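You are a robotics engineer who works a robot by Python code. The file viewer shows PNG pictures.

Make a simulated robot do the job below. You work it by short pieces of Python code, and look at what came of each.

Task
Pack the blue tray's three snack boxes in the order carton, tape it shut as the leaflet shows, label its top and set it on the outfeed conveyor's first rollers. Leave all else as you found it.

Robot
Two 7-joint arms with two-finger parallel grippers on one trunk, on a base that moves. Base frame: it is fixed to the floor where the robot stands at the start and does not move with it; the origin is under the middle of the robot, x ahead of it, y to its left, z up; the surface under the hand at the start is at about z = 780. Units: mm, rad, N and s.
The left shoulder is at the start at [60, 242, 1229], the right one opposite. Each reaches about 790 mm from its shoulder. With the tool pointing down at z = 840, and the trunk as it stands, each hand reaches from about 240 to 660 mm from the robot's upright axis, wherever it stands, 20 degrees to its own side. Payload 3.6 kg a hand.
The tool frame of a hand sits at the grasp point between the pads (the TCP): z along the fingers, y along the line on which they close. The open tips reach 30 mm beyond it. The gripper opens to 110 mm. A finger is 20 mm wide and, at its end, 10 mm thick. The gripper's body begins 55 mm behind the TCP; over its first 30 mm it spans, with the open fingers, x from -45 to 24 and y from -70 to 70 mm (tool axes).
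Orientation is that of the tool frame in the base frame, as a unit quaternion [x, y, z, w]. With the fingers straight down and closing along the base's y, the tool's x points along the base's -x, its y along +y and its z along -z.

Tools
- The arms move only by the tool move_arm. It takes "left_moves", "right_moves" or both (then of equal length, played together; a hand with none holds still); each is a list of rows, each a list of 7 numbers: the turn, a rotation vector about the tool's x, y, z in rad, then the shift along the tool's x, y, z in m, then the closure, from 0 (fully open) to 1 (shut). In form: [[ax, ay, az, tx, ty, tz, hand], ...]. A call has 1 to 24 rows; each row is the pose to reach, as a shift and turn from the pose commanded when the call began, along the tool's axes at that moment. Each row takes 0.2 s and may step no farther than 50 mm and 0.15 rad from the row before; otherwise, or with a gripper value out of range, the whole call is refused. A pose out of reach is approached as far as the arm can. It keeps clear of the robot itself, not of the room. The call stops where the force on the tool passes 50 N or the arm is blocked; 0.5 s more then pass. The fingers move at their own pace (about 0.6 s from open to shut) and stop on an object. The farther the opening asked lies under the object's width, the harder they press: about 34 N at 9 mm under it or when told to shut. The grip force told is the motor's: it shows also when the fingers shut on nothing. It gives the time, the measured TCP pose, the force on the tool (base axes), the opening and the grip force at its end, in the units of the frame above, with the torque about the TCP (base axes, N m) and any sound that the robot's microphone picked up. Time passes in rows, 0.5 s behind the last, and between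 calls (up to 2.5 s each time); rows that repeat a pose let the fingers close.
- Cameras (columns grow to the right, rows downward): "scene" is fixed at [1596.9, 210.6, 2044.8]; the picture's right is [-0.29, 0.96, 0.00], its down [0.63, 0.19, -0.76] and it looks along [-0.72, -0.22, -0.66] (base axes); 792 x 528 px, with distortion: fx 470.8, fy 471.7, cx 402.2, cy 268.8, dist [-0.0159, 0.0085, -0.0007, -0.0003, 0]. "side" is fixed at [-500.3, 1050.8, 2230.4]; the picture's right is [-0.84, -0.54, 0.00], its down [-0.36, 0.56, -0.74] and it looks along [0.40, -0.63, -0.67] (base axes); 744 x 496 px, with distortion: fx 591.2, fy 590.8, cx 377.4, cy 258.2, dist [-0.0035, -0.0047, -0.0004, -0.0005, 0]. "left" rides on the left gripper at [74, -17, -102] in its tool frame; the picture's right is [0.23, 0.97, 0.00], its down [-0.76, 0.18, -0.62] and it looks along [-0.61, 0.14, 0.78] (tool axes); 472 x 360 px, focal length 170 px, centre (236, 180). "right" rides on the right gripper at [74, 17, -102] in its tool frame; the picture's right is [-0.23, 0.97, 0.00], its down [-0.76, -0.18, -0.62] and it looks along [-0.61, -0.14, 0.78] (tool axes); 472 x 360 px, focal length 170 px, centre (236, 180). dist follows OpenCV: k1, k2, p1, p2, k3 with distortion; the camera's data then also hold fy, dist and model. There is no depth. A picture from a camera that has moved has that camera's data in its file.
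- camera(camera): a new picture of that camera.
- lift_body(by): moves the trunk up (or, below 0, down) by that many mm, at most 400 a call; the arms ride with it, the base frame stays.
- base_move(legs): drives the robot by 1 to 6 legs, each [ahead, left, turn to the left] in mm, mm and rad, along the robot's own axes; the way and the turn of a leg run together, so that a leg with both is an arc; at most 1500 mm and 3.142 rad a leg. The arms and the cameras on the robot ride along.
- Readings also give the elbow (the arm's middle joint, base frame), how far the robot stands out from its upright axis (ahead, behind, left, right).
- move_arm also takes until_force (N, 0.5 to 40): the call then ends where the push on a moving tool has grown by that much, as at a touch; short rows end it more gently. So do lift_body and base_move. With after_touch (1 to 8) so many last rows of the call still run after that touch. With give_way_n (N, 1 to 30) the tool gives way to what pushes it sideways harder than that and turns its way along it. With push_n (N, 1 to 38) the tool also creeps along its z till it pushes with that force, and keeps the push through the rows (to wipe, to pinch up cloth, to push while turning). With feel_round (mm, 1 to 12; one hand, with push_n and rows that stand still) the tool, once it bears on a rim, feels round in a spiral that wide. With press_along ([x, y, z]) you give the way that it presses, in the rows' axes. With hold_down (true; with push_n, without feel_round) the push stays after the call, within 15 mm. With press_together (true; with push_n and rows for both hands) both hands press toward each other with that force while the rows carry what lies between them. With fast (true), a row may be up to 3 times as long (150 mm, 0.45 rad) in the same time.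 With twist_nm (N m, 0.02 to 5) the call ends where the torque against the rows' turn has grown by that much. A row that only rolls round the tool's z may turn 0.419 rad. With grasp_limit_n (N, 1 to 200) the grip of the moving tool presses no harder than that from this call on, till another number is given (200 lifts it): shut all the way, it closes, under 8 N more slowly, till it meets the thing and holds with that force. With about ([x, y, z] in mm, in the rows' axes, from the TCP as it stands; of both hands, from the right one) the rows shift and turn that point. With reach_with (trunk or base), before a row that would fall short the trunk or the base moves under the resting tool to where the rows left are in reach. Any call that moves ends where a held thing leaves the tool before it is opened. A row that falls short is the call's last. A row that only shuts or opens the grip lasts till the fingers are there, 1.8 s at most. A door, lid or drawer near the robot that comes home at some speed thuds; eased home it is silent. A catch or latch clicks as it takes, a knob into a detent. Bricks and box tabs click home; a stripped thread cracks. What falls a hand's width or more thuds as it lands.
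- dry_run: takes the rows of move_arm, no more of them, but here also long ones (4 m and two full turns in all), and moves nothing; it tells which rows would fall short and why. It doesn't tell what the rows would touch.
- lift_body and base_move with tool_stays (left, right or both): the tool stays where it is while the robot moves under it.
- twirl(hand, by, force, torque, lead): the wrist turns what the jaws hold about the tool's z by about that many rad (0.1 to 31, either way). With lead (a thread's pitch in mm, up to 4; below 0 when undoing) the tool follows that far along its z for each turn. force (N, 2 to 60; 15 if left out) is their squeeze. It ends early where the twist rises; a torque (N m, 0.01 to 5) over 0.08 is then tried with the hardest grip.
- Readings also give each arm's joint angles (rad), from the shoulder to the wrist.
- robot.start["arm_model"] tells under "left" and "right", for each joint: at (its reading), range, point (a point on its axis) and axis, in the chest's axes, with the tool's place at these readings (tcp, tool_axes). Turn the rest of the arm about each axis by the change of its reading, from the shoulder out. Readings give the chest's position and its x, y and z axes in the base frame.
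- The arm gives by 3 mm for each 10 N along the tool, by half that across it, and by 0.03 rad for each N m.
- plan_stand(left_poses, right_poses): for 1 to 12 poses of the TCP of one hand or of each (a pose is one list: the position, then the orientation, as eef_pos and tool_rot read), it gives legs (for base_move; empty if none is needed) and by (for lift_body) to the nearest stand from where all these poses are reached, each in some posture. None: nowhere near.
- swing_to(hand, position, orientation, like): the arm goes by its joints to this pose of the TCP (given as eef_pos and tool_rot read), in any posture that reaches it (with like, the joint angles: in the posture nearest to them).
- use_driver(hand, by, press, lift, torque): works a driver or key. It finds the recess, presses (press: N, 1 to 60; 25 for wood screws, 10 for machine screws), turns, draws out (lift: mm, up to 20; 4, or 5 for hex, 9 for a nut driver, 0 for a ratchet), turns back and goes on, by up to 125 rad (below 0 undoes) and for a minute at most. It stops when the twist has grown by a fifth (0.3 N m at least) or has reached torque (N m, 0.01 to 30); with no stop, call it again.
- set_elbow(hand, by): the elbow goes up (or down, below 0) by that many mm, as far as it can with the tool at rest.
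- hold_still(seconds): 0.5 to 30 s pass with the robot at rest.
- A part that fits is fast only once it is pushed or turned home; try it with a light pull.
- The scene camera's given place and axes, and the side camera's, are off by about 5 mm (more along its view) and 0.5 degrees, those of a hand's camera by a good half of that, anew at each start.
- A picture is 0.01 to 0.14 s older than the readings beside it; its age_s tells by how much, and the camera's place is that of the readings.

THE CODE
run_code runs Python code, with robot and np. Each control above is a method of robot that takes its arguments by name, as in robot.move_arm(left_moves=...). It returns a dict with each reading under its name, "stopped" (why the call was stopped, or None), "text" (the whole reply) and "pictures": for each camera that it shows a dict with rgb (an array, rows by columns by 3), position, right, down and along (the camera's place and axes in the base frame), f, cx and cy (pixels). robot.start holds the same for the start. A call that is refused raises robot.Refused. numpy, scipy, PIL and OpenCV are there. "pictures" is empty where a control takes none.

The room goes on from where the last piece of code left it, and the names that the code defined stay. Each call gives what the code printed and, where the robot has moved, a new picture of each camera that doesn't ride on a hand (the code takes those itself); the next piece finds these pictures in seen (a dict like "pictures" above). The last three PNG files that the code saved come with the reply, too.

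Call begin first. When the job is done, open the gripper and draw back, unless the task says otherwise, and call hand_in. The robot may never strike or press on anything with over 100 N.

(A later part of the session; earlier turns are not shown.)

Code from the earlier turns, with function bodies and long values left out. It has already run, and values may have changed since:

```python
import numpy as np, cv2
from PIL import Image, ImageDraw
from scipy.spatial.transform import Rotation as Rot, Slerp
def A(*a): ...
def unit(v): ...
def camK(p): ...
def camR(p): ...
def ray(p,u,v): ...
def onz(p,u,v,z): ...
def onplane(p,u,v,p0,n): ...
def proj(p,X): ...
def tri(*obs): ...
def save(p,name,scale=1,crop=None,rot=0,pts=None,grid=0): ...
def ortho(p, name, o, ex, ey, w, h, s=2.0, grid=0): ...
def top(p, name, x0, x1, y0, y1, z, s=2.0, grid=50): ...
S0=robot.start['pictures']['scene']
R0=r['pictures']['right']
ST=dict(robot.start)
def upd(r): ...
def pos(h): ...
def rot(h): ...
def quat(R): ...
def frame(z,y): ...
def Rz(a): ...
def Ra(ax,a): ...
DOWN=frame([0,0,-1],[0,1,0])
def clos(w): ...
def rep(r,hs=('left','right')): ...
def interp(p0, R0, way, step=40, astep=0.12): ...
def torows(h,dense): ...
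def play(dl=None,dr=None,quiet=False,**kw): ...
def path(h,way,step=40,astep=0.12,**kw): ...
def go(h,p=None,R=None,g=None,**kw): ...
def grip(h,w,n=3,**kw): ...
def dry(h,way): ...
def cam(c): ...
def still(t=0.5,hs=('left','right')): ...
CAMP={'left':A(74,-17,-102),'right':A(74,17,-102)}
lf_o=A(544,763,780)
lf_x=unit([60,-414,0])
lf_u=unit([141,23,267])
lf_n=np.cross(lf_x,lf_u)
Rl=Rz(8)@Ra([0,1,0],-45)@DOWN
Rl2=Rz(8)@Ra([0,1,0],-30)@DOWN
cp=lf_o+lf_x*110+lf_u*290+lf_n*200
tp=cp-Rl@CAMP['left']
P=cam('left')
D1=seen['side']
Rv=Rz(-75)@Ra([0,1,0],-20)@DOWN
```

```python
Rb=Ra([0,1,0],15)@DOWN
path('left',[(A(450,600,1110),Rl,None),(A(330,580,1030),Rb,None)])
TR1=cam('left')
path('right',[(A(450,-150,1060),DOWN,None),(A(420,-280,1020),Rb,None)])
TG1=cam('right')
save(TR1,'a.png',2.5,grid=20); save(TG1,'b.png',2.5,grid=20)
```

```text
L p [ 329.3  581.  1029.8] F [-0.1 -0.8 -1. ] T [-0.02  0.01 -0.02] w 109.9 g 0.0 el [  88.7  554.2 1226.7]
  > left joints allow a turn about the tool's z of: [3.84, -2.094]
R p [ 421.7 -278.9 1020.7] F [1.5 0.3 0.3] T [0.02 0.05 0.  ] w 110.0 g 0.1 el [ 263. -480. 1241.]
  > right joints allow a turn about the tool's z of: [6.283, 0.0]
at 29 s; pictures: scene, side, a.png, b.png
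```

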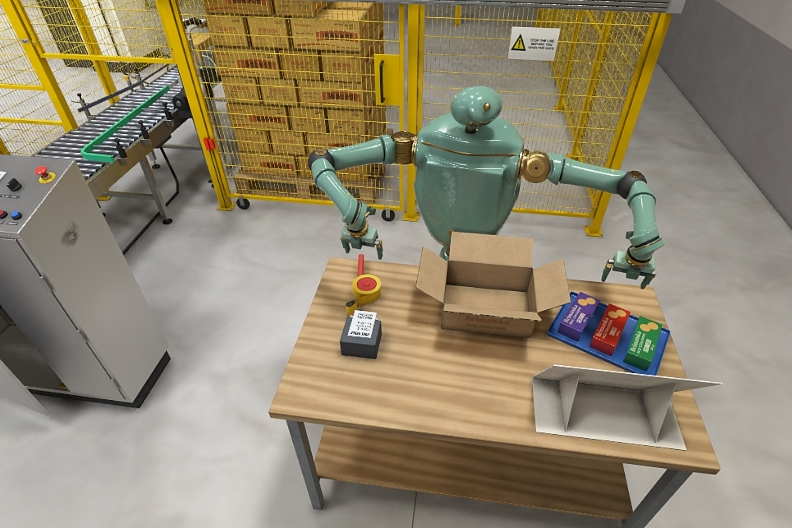

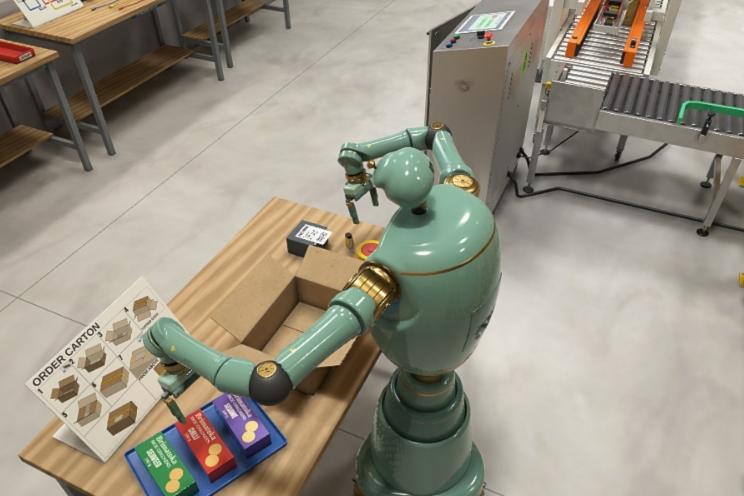

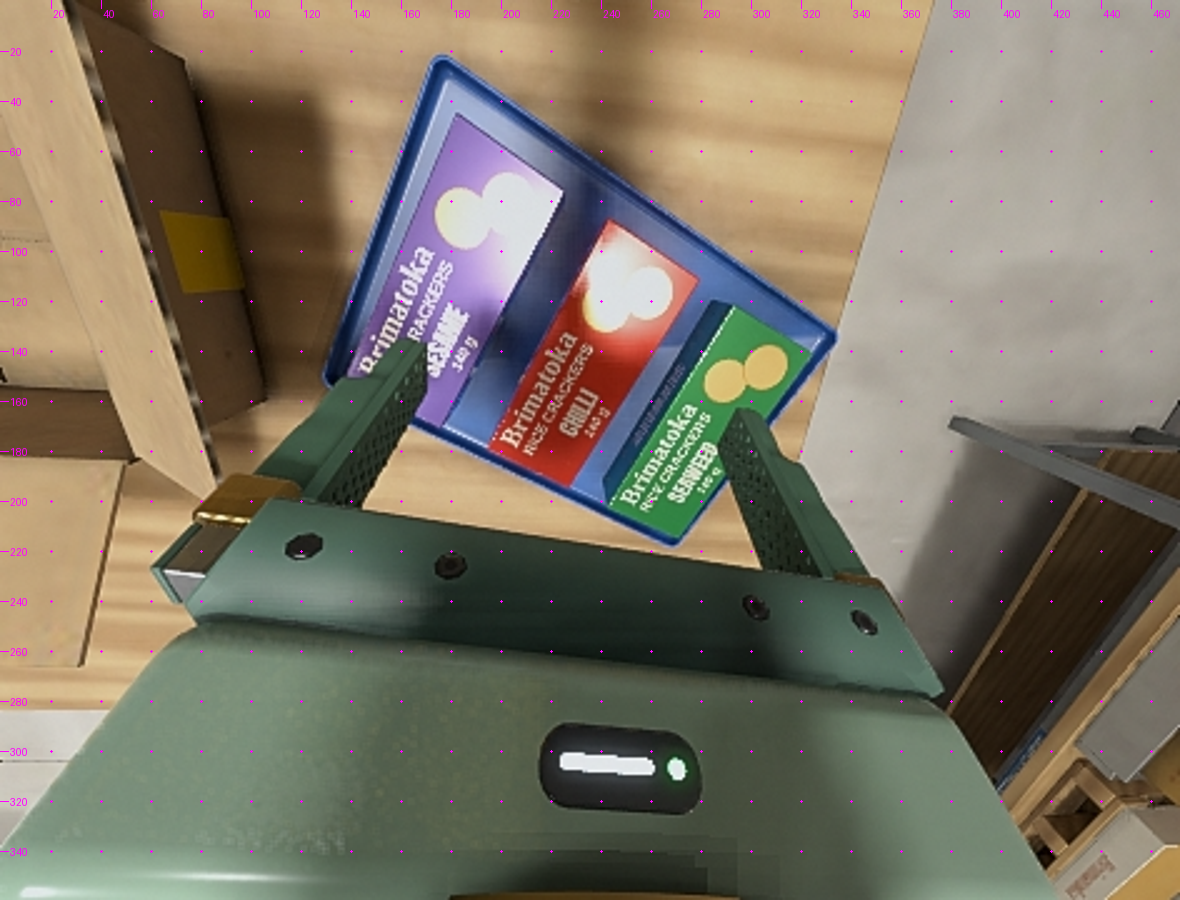

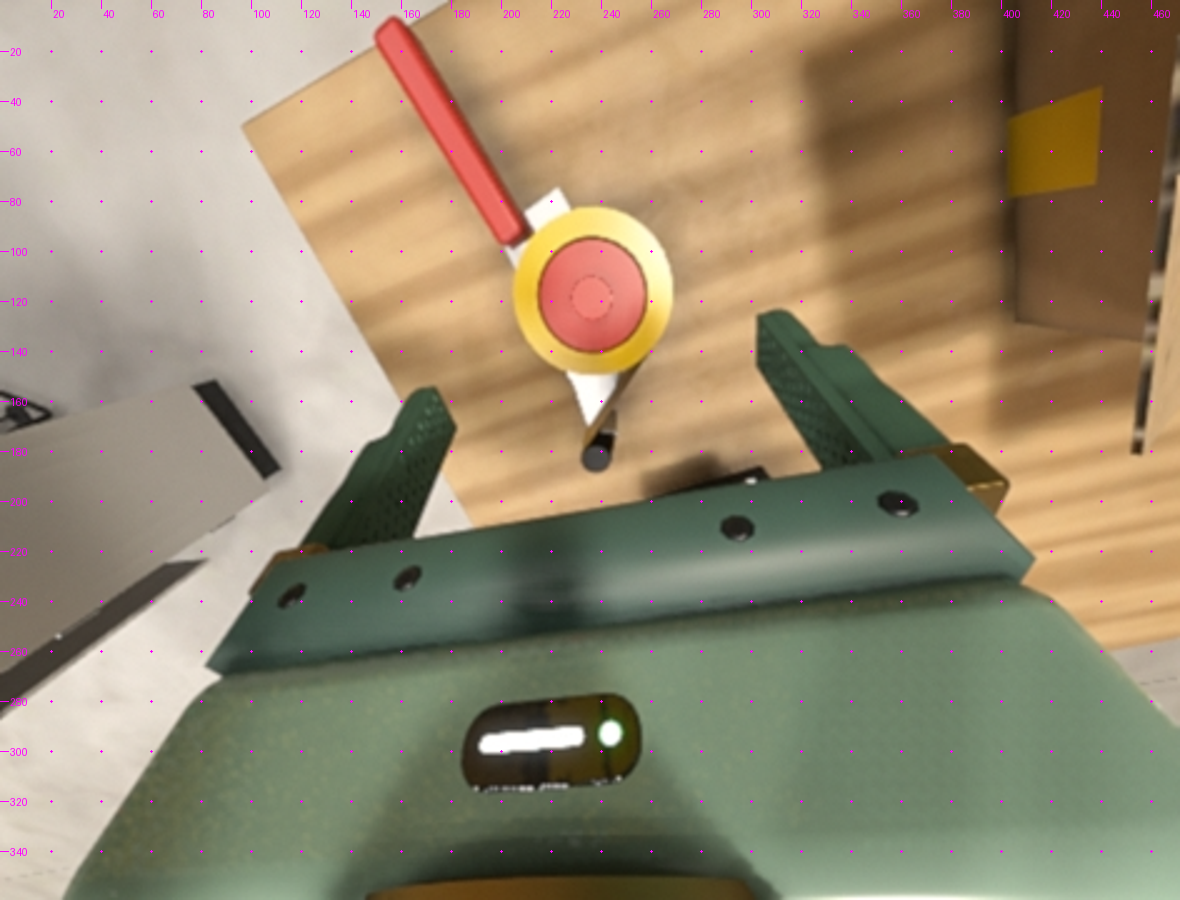

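```python
print(ST['right_joint angles'])
go('right',A(470,-280,930),Rb)
TG2=cam('right'); print(ST['right_joint angles'])
go('right',A(600,-240,980),Rz(-10)@Rb)
TG3=cam('right'); print(ST['right_joint angles'])
save(TG2,'a.png',2.5,grid=20); save(TG3,'b.png',2.5,grid=20)
```

```text
[1.751, 0.958, -1.747, 1.833, -2.009, 1.972, -2.93]
R p [ 467.7 -281.2  929.7] F [ 0.4 -0.8  0. ] T [ 0.01  0.01 -0.02] w 110.0 g 0.1 el [ 294.6 -448.2 1197.4]
  > right joints allow a turn about the tool's z of: [6.283, 0.0]
[1.564, 0.806, -1.772, 1.527, -2.016, 1.785, -2.986]
R p [ 524. -263.  951.] F [-0.6 -0.2  0.1] T [0.01 0.01 0.01] w 110.0 g 0.0 el [ 335.6 -389.9 1250.6]
  > right hand out of reach, approached as far as the arm can: row 2 (row 2: joint 7 at its end (1 is at the shoulder); short by 10.0 mm and 0.017 rad)
  > right joints allow a turn about the tool's z of: [5.934, 0.0]
[1.817, 0.562, -2.155, 1.239, -1.59, 1.609, -3.016]
at 33 s; pictures: scene, side, a.png, b.png
```

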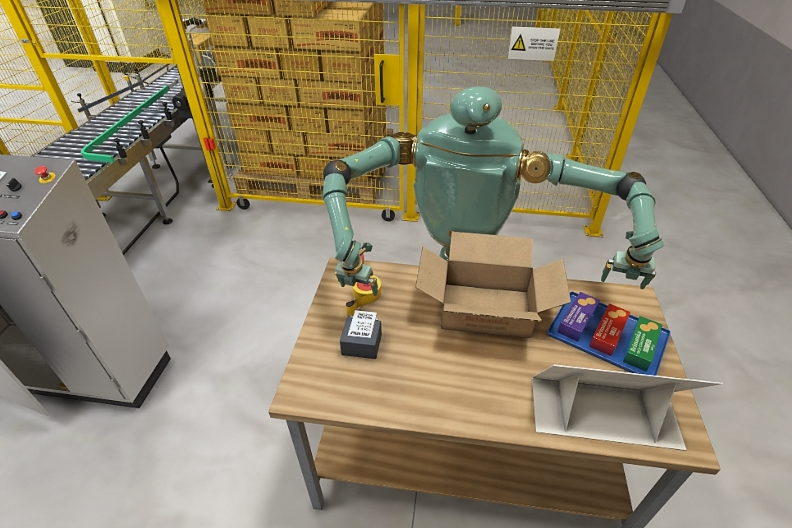

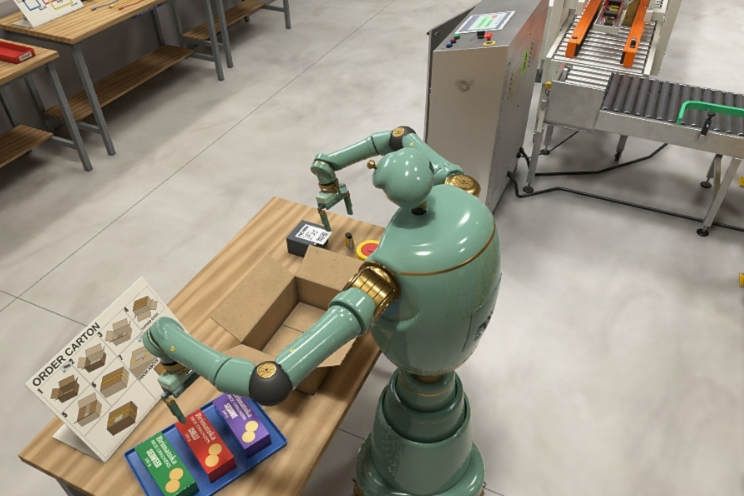

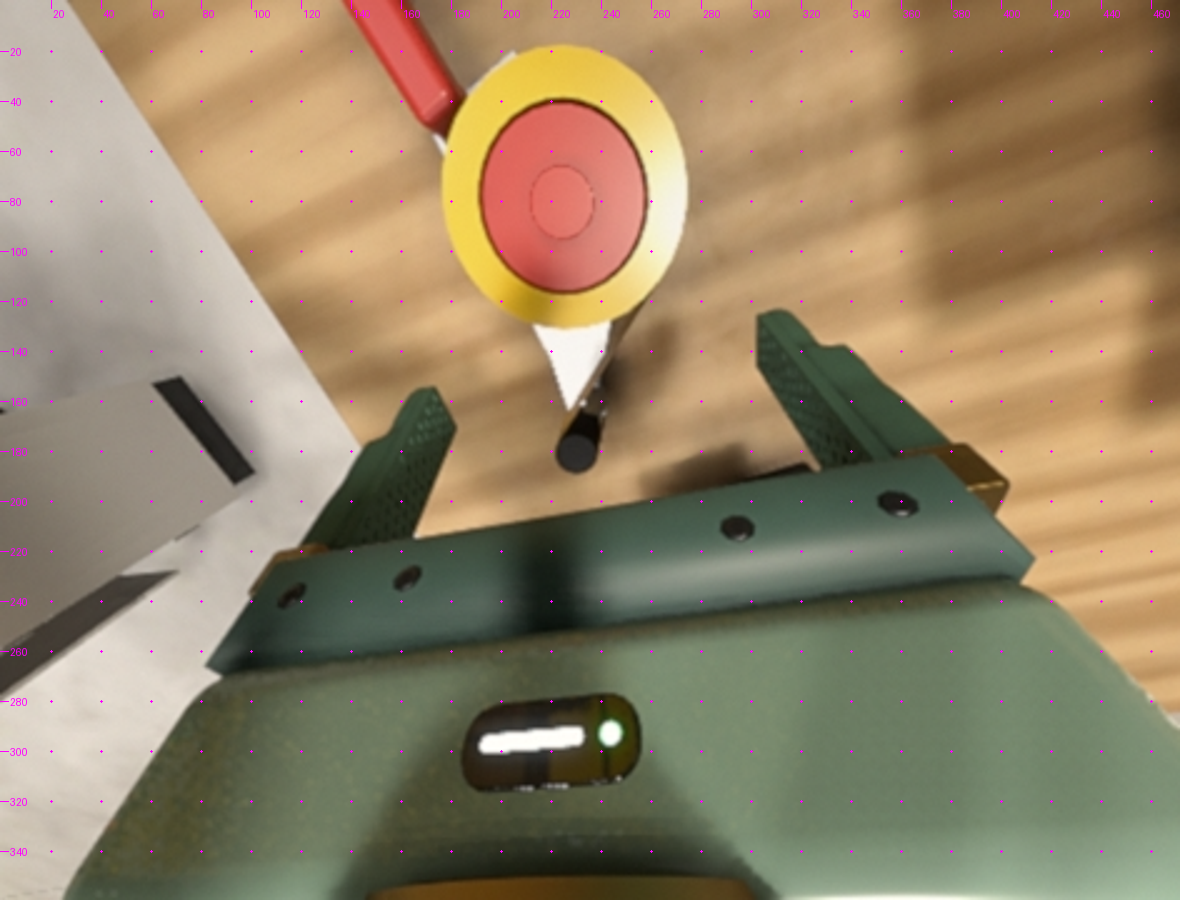

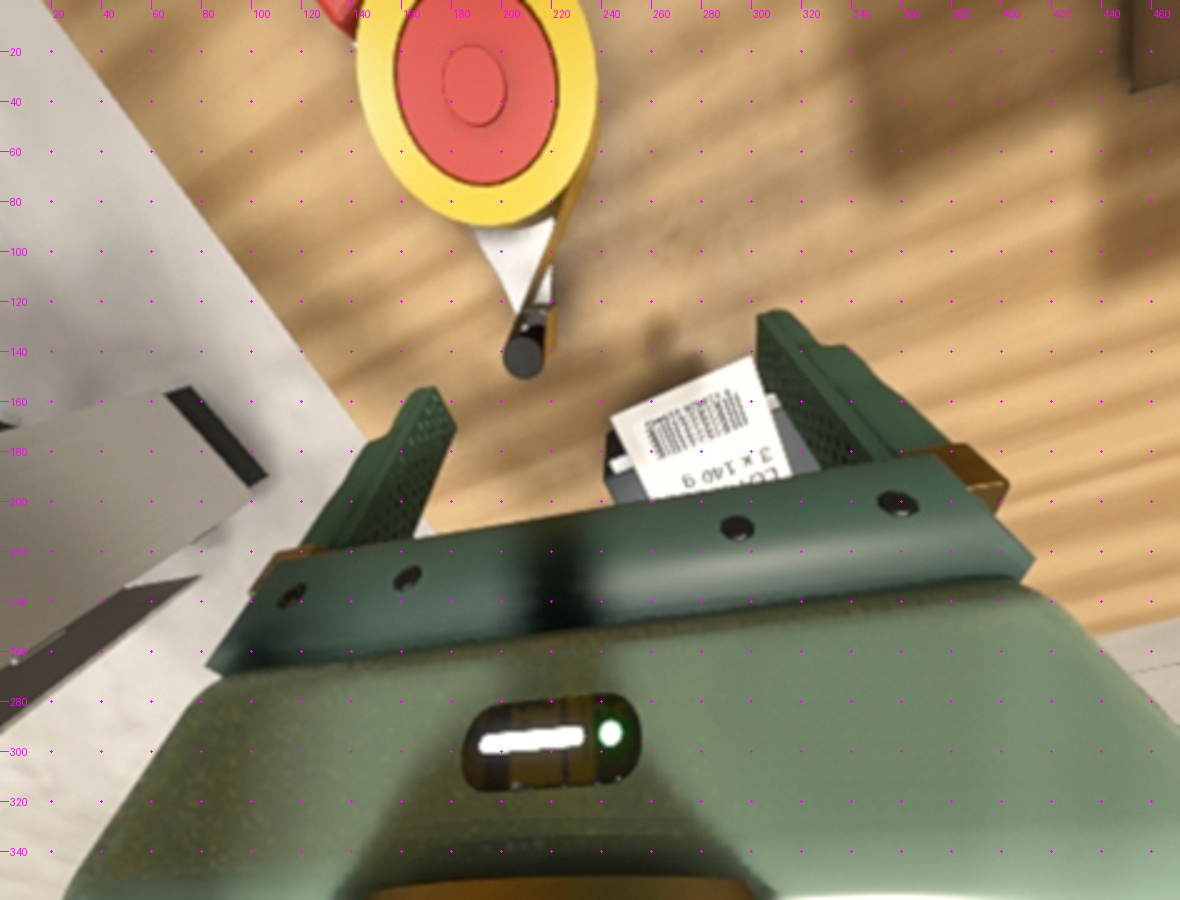

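```python
src=r'''
from scipy.optimize import least_squares
AM=robot.start['arm_model']
def chest():
    return A(ST['chest position']), np.array(ST['chest axes'],float).T
def fkc(h,q):
    m=AM[h]; R=np.eye(3); t=np.zeros(3); pts=[]; axs=[]
    for i in range(7):
        p=A(m['point'][i]); a=unit(m['axis'][i])
        pts.append(R@p+t); axs.append(R@a)
        Q=Rot.from_rotvec(a*(q[i]-m['at'][i])).as_matrix()
        t=t+R@(p-Q@p); R=R@Q
    return R@A(m['tcp'])+t, R@np.array(m['tool_axes'],float).T, np.array(pts), np.array(axs)
def fk(h,q,ch=None):
    c,C=ch or chest(); p,R,pts,axs=fkc(h,q); return c+C@p, C@R, c+pts@C.T, axs@C.T
def ik(h,p,R,q0,ch=None,margin=0.05,iters=60):
    rg=np.array(AM[h]['range']); lo=rg[:,0]+margin; hi=rg[:,1]-margin
    q=np.clip(np.array(q0,float),lo,hi)
    for it in range(iters):
        P,Q,pts,axs=fk(h,q,ch)
        e=np.r_[(A(p)-P)/300.,Rot.from_matrix(R@Q.T).as_rotvec()]
        if np.linalg.norm(e)<1e-3: break
        J=np.vstack([np.cross(axs,P-pts).T/300.,axs.T])
        free=np.ones(7,bool)
        for k in range(3):
            Jf=J*free
            dq=Jf.T@np.linalg.solve(Jf@Jf.T+2e-3*np.eye(6),e)
            bad=((q<=lo+1e-6)&(dq<0))|((q>=hi-1e-6)&(dq>0))
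            if not bad.any(): break
            free&=~bad
        n=np.abs(dq).max()
        if n>0.35: dq*=0.35/n
        q=np.clip(q+dq,lo,hi)
    P,Q,pts,axs=fk(h,q,ch)
    return q,np.linalg.norm(A(p)-P),np.linalg.norm(Rot.from_matrix(R@Q.T).as_rotvec()),pts
def iks(h,p,R,n=30,ch=None,seed=0):
    rng=np.random.default_rng(seed); rg=np.array(AM[h]['range']); out=[]
    for i in range(n):
        q,e,ea,pts=ik(h,p,R,rng.uniform(rg[:,0],rg[:,1]),ch)
        if e<2 and ea<0.02: out.append((float(np.min(np.minimum(q-rg[:,0],rg[:,1]-q))),q,pts[3]))
    out.sort(key=lambda t:-t[0]); return out
def jq(h): return A(ST[h+'_joint angles'])
'''
open('/workdir/h3.py','w').write(src); exec(src)
for h in('left','right'):
    P,Q,pts,axs=fk(h,jq(h)); print(h,P,pos(h),np.linalg.norm(Rot.from_matrix(Q@rot(h).T).as_rotvec()),pts[3],ST[h+'_elbow'])
print('hub',tri((TG1,236,118),(TG2,224,80),(TG3,189,34)))
print('roller top',tri((TG1,237.5,182.5),(TG2,229.5,180.5),(TG3,208.5,141.5)))
print('handle front',tri((TG1,203,93),(TG2,173,44)))
print('label corners',tri((TG3,243.5,166),(S0,354.5,309.5)),tri((TG3,300,142),(S0,376,312)))
print(ST['chest position'],ST['chest axes'])
im1=top(TG1,None,180,560,-450,-200,840,2.4,20); im2=top(TG2,None,180,560,-450,-200,840,2.4,20)
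W=Image.new('RGB',(im1.width*2,im1.height)); W.paste(im1,(0,0)); W.paste(im2,(im1.width,0)); W.save('a.png')
```

```text
left [ 329.091  580.543 1029.067] [ 329.6  580.7 1029.4] 0.0022814539683816957 [  90.793  553.891 1222.35 ] [89.2, 553.7, 1221.5]
right [ 524.062 -262.525  951.541] [ 524. -263.  951.] 0.001876677640854059 [ 336.122 -387.055 1248.985] [335.6, -389.9, 1250.6]
hub (array([ 392.855, -285.158,  832.119]), [1.4, 1.4, 0.9])
roller top (array([ 511.362, -307.577,  834.634]), [1.9, 1.9, 0.1])
handle front (array([ 340.901, -335.299,  807.144]), [1.6, 1.6])
label corners (array([ 550.181, -271.553,  867.468]), [4.6, 4.6]) (array([ 539.727, -198.221,  868.359]), [2.7, 2.7])
[40.3, 0.6, 1229.6] [[0.9938, -0.0001, -0.1112], [0.0002, 1.0, 0.0001], [0.1112, -0.0001, 0.9938]]
at 33 s; pictures: a.png
```

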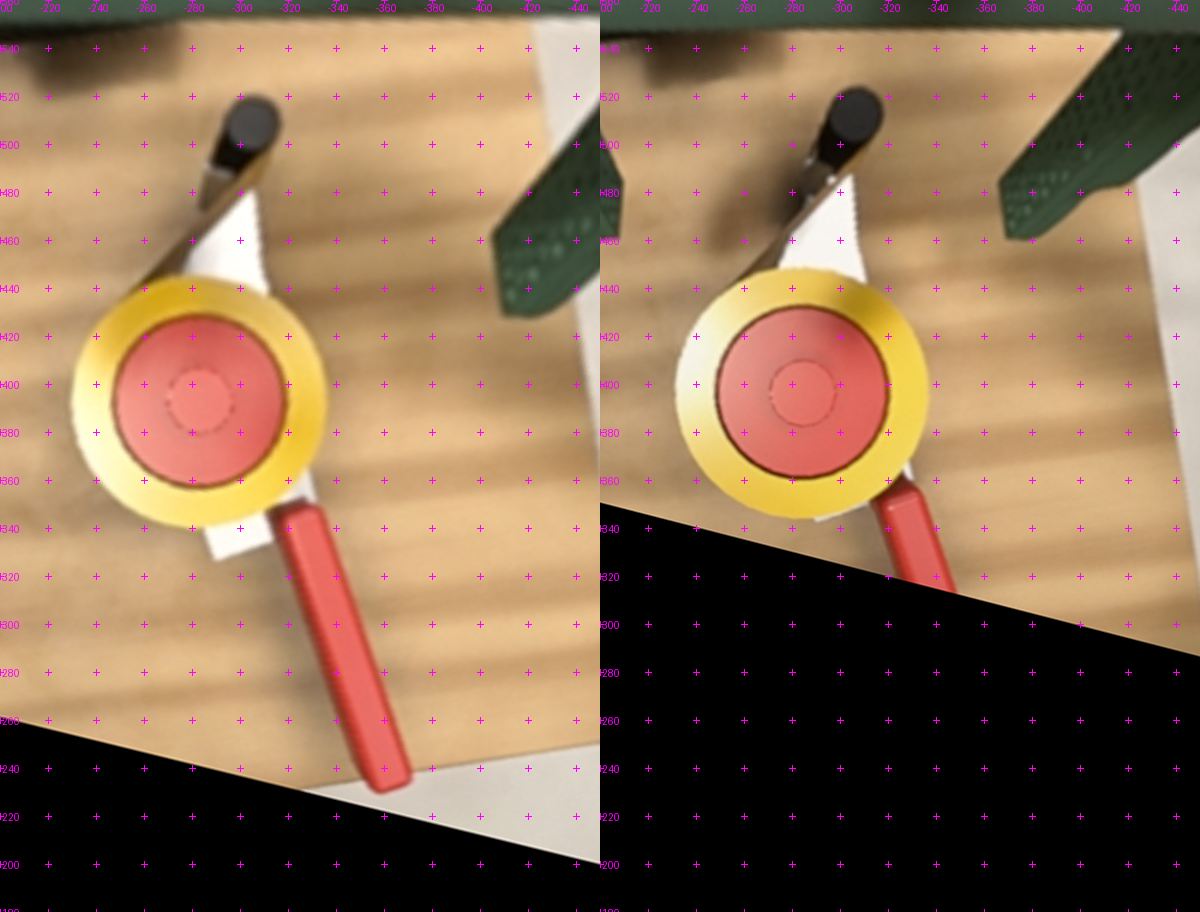

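```python
R90=Rz(-90)@DOWN
path('right',[(A(500,-300,990),Rz(-45)@DOWN,None),(A(490,-365,950),R90,None),(A(485,-365,860),R90,None)])
TG4=cam('right')
path('right',[(A(485,-365,950),R90,None),(A(480,-220,935),R90,None)])
TG5=cam('right')
go('right',A(580,-300,960),R90)
LB1=cam('right')
save(TG4,'a.png',5,(130,0,370,180),grid=20); save(TG5,'b.png',5,(130,0,370,200),grid=20); save(LB1,'c.png',4,(100,0,380,220),grid=20)
```

```text
R p [ 487.6 -364.3  861.6] F [-0.2  0.   0.2] T [ 0.    0.01 -0.01] w 110.0 g 0.0 el [ 270.  -476.9 1208.3]
  > right joints allow a turn about the tool's z of: [4.363, -1.745]
R p [ 481.9 -221.8  932.7] F [-0.3  0.1 -0.4] T [0.03 0.02 0.  ] w 110.0 g 0.1 el [ 313.1 -424.6 1245.1]
  > right joints allow a turn about the tool's z of: [4.538, -2.094]
R p [ 575.9 -298.6  960.6] F [-0.2  0.1  0.2] T [0.01 0.04 0.  ] w 110.0 g 0.1 el [ 325.4 -407.3 1244.7]
  > right joints allow a turn about the tool's z of: [4.538, -1.396]
at 42 s; pictures: scene, side, a.png, b.png, c.png
```

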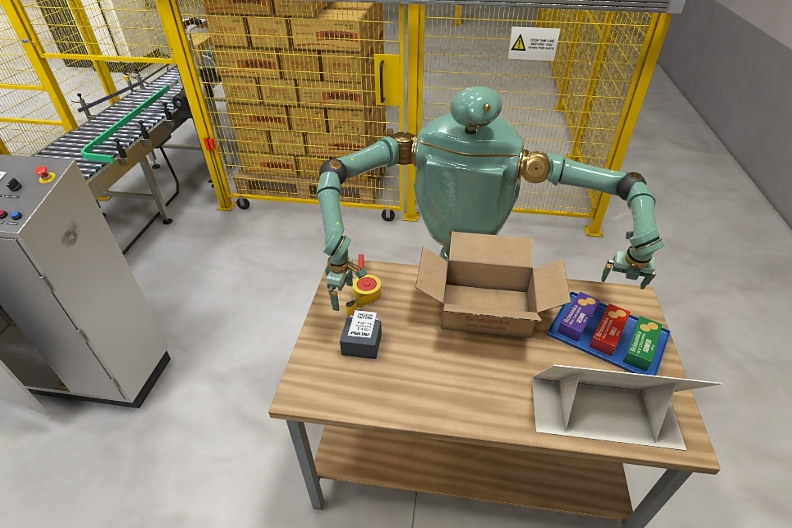

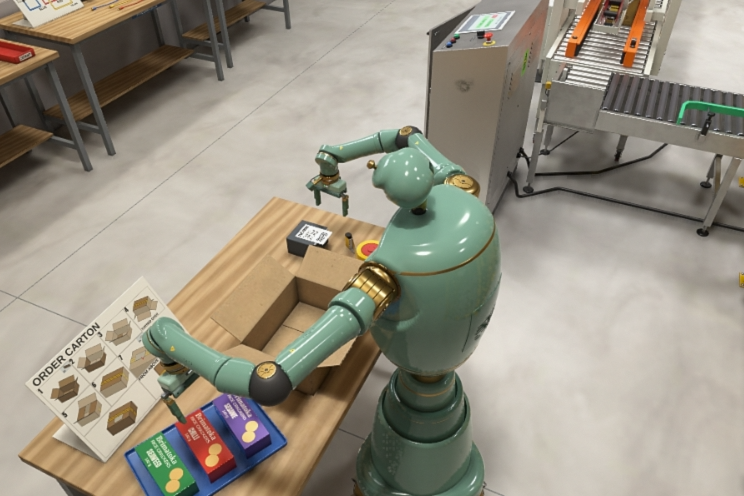

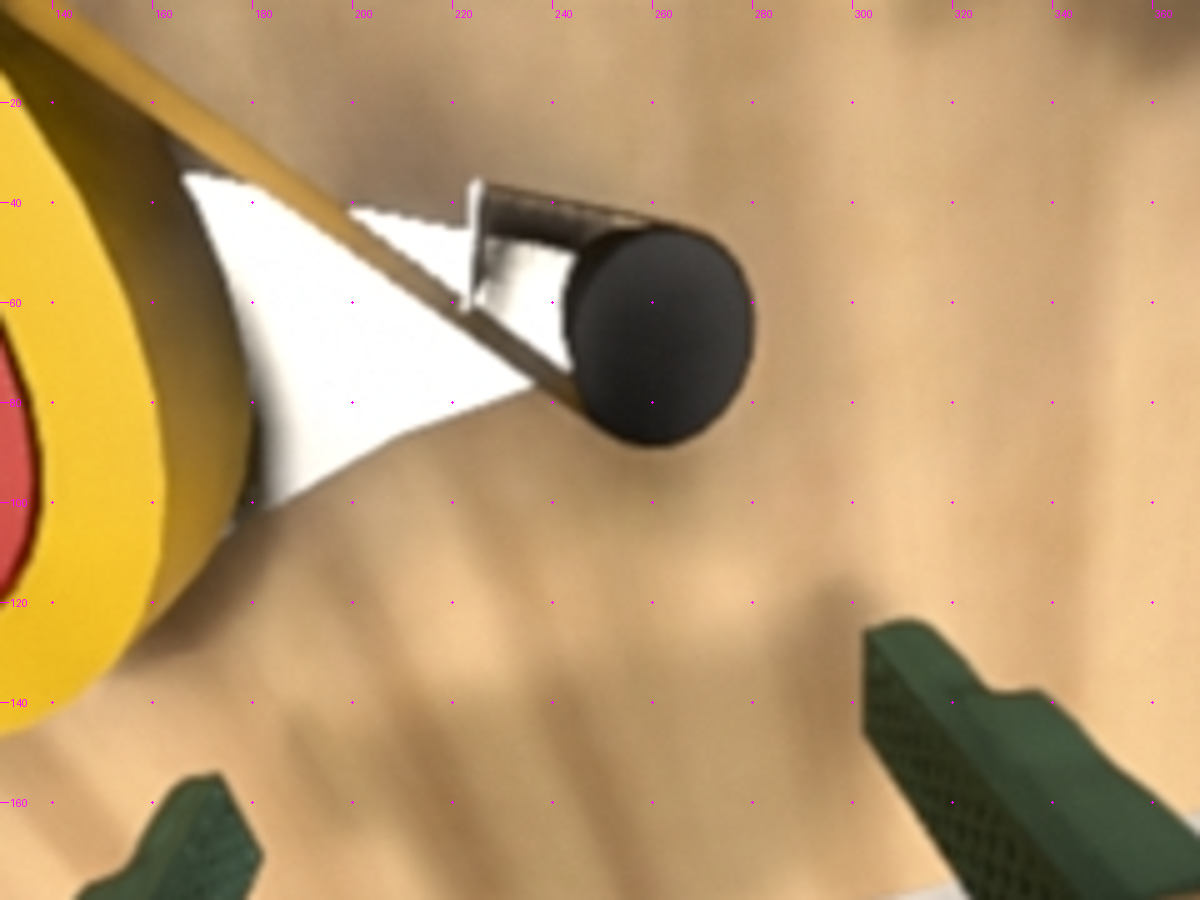

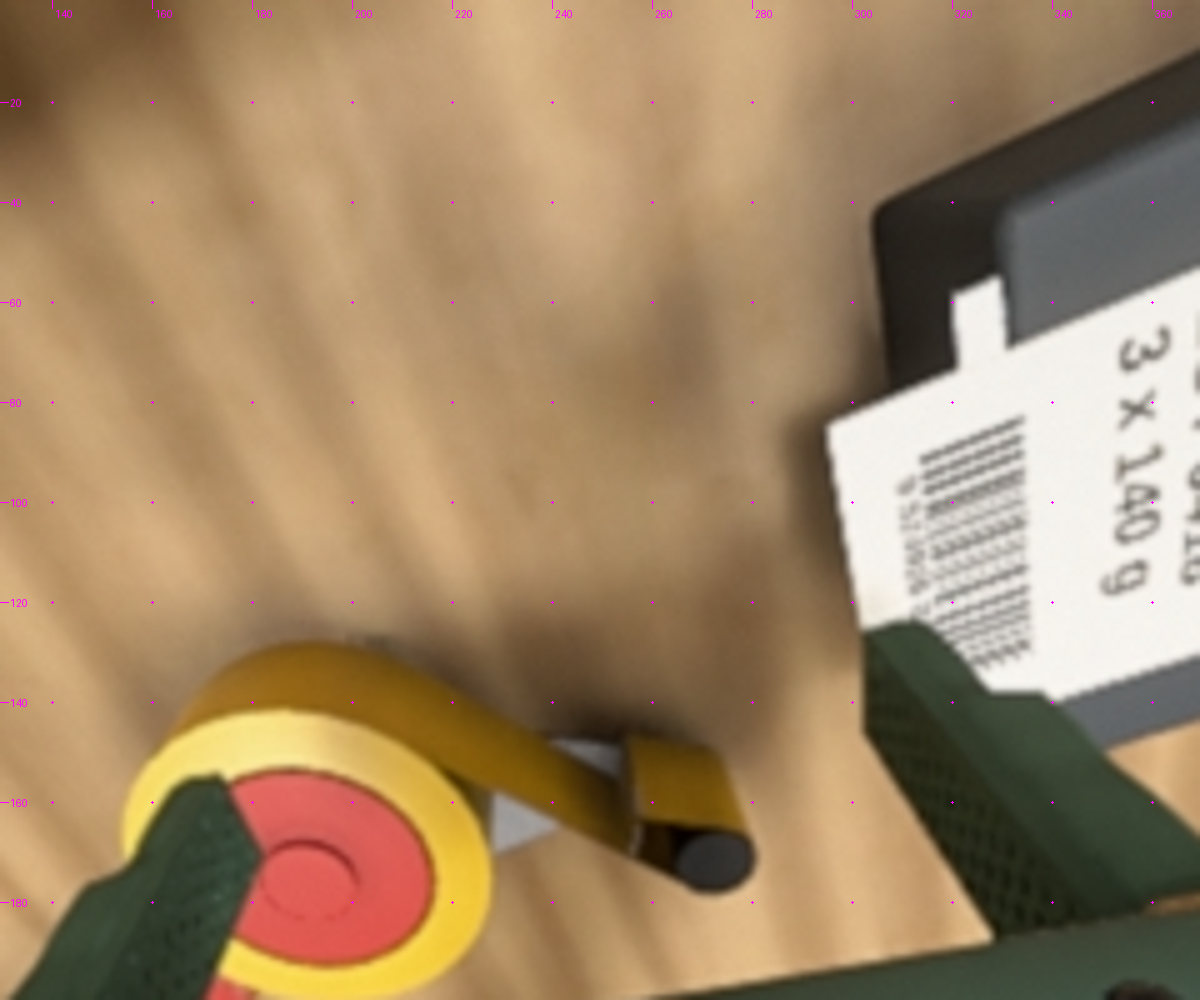

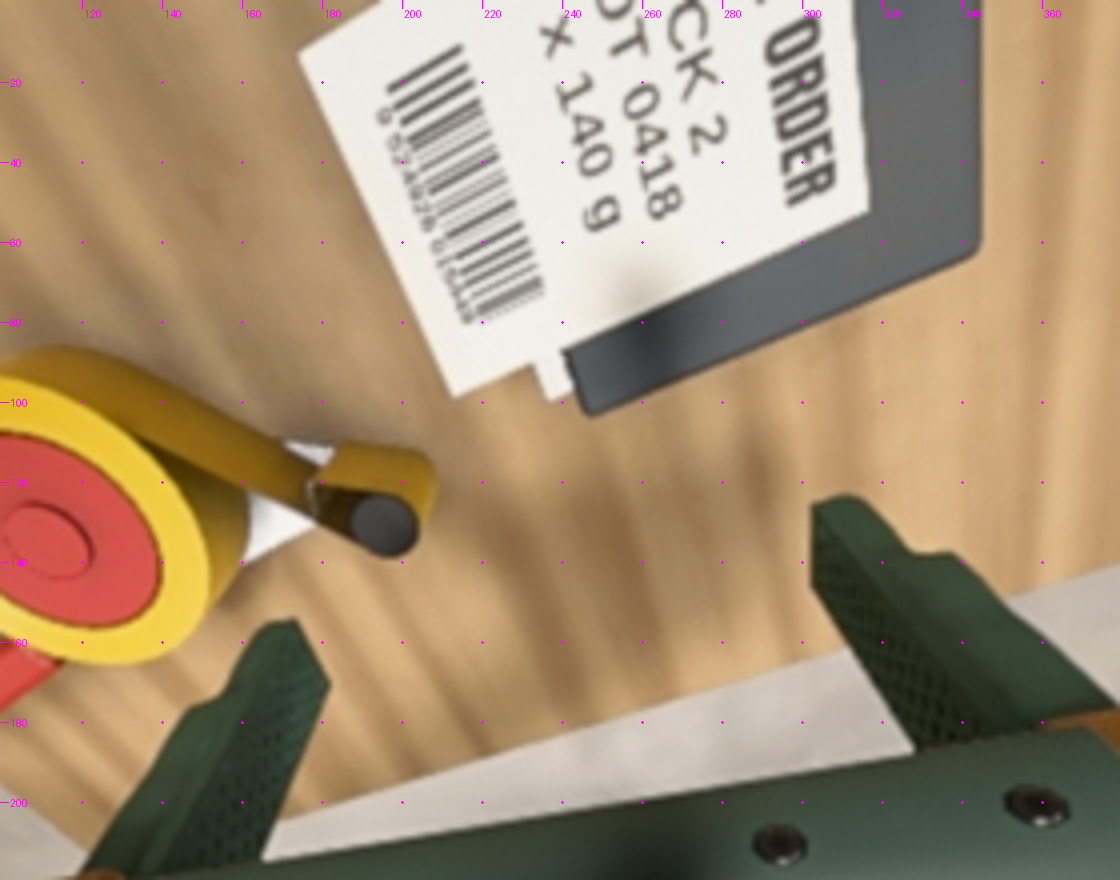

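```python
rt,e=tri((TG1,237.5,182.5),(TG2,229.5,180.5),(TG3,208.5,141.5),(TG4,261,66.5),(TG5,272.5,171.5),(LB1,195.5,130.5)); print('roller',rt,e)
print('roller (R90 only)',tri((TG4,261,66.5),(TG5,272.5,171.5),(LB1,195.5,130.5)))
print('hub',tri((TG1,236,118),(TG2,224,80),(TG3,189,34),(TG5,191,176),(LB1,110.5,135)))
print('blade tip top',tri((TG4,225,35.5),(TG5,257,164),(LB1,177.5,120)))
print('blade back top',tri((TG4,223,61.5),(TG5,256,171),(LB1,178,130)))
print('label c1',tri((TG3,300,142),(TG5,294.5,84.5),(LB1,174,13)))
print('label c2',tri((TG3,243.5,166),(LB1,212.5,98.5)))
print('label c3',onz(LB1,316.5,52,862),tri((LB1,316.5,52),(S0,347,335)))
im1=top(TG4,None,440,540,-340,-260,rt[2],6,10); im2=top(TG4,None,440,540,-340,-260,782,6,10)
W=Image.new('RGB',(im1.width*2,im1.height)); W.paste(im1,(0,0)); W.paste(im2,(im1.width,0)); W.save('a.png')
im1=top(TG1,None,220,560,-420,-200,782,2.6,20); im2=top(TG1,None,220,560,-420,-200,815,2.6,20)
W=Image.new('RGB',(im1.width*2,im1.height)); W.paste(im1,(0,0)); W.paste(im2,(im1.width,0)); W.save('b.png')
save(R0,'c.png',6,(0,20,200,210),grid=20)
```

```text
roller [ 515.353 -308.415  826.833] [2.3, 1.7, 3.3, 3.0, 2.3, 1.3]
roller (R90 only) (array([ 517.042, -305.828,  831.62 ]), [0.7, 0.4, 0.7])
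hub (array([ 393.212, -285.172,  830.59 ]), [1.6, 0.9, 1.7, 2.2, 1.3])
blade tip top (array([ 497.831, -286.298,  831.788]), [0.9, 1.1, 0.4])
blade back top (array([ 493.632, -298.3  ,  833.015]), [0.6, 0.5, 0.7])
label c1 (array([ 545.167, -191.226,  850.584]), [1.6, 1.5, 0.5])
label c2 (array([ 555.837, -268.917,  845.642]), [0.7, 0.7])
label c3 [ 668.337 -248.603  862.   ] (array([ 667.227, -252.438,  869.106]), [4.8, 4.8])
at 42 s; pictures: a.png, b.png, c.png
```

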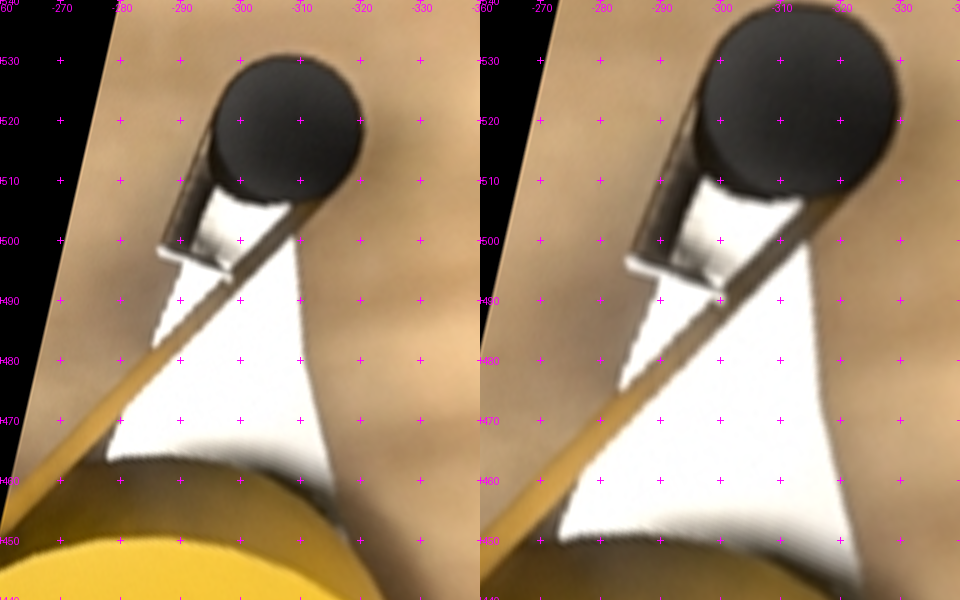

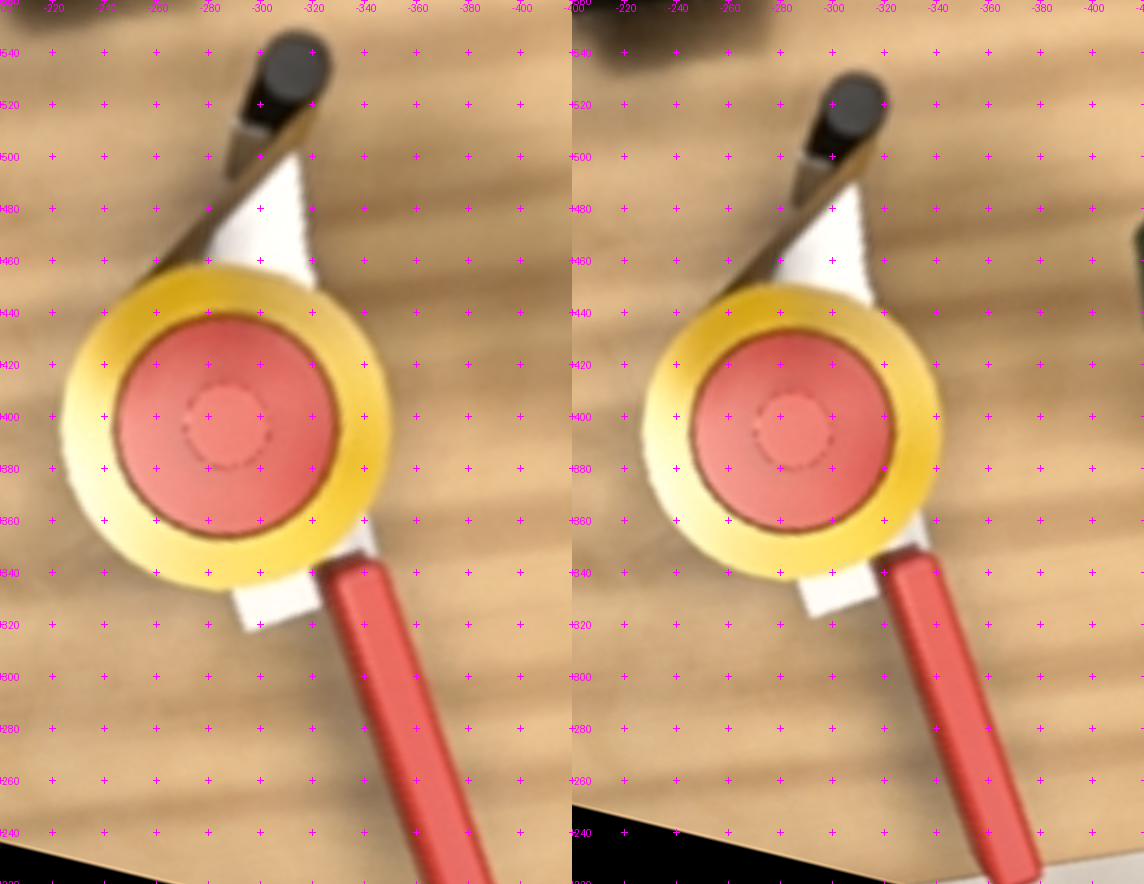

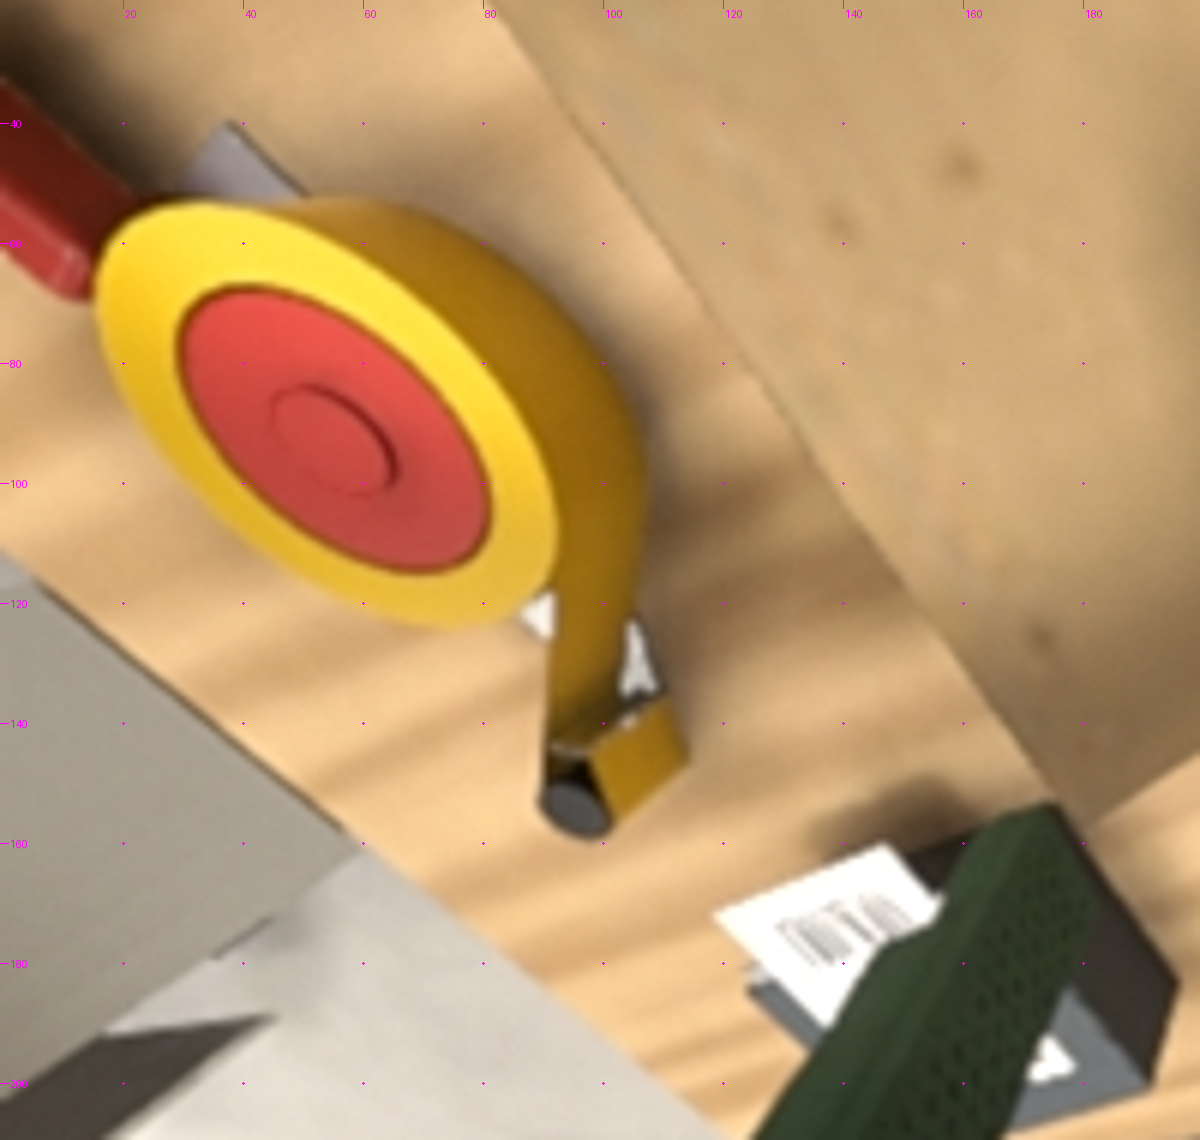

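```python
TR1b=cam('left')
go('left',A(400,560,960),Rz(-20)@Rb); TR2=cam('left')
path('left',[(A(400,450,1100),Rb,None),(A(430,220,1110),Rb,None)]); C1=cam('left')
path('left',[(A(400,450,1100),Rb,None),(A(330,560,1050),Rb,None)])
path('right',[(A(480,-200,1100),R90,None),(A(400,60,1110),Rz(-90)@Ra([0,1,0],10)@DOWN,None)]); C2=cam('right')
save(TR2,'a.png',3,(40,0,440,240),grid=20); save(C1,'b.png',3,(20,0,440,260),grid=20); save(C2,'c.png',3,(40,0,460,260),grid=20)
```

```text
L p [399.6 560.  961.3] F [0.2 0.2 0.2] T [ 0.06 -0.01 -0.03] w 109.9 g 0.0 el [ 156.1  523.3 1133.4]
  > left joints allow a turn about the tool's z of: [3.84, -2.443]
L p [ 429.   219.2 1107.8] F [-1.  -0.8  0.3] T [ 0.    0.02 -0.01] w 109.9 g 0.0 el [ 298.8  444.2 1264.7]
  > left joints allow a turn about the tool's z of: [5.061, -1.92]
L p [ 330.2  560.6 1048.2] F [-0.4  0.   0.2] T [-0.02 -0.01  0.03] w 109.9 g 0.1 el [  85.6  554.5 1231.2]
  > left joints allow a turn about the tool's z of: [3.84, -1.92]
R p [ 402.1   58.5 1110. ] F [ 0.5 -0.7  0.7] T [0.03 0.01 0.  ] w 110.0 g 0.1 el [ 356.8 -258.9 1323.5]
  > right joints allow a turn about the tool's z of: [3.491, -2.443]
at 53 s; pictures: scene, side, a.png, b.png, c.png
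```

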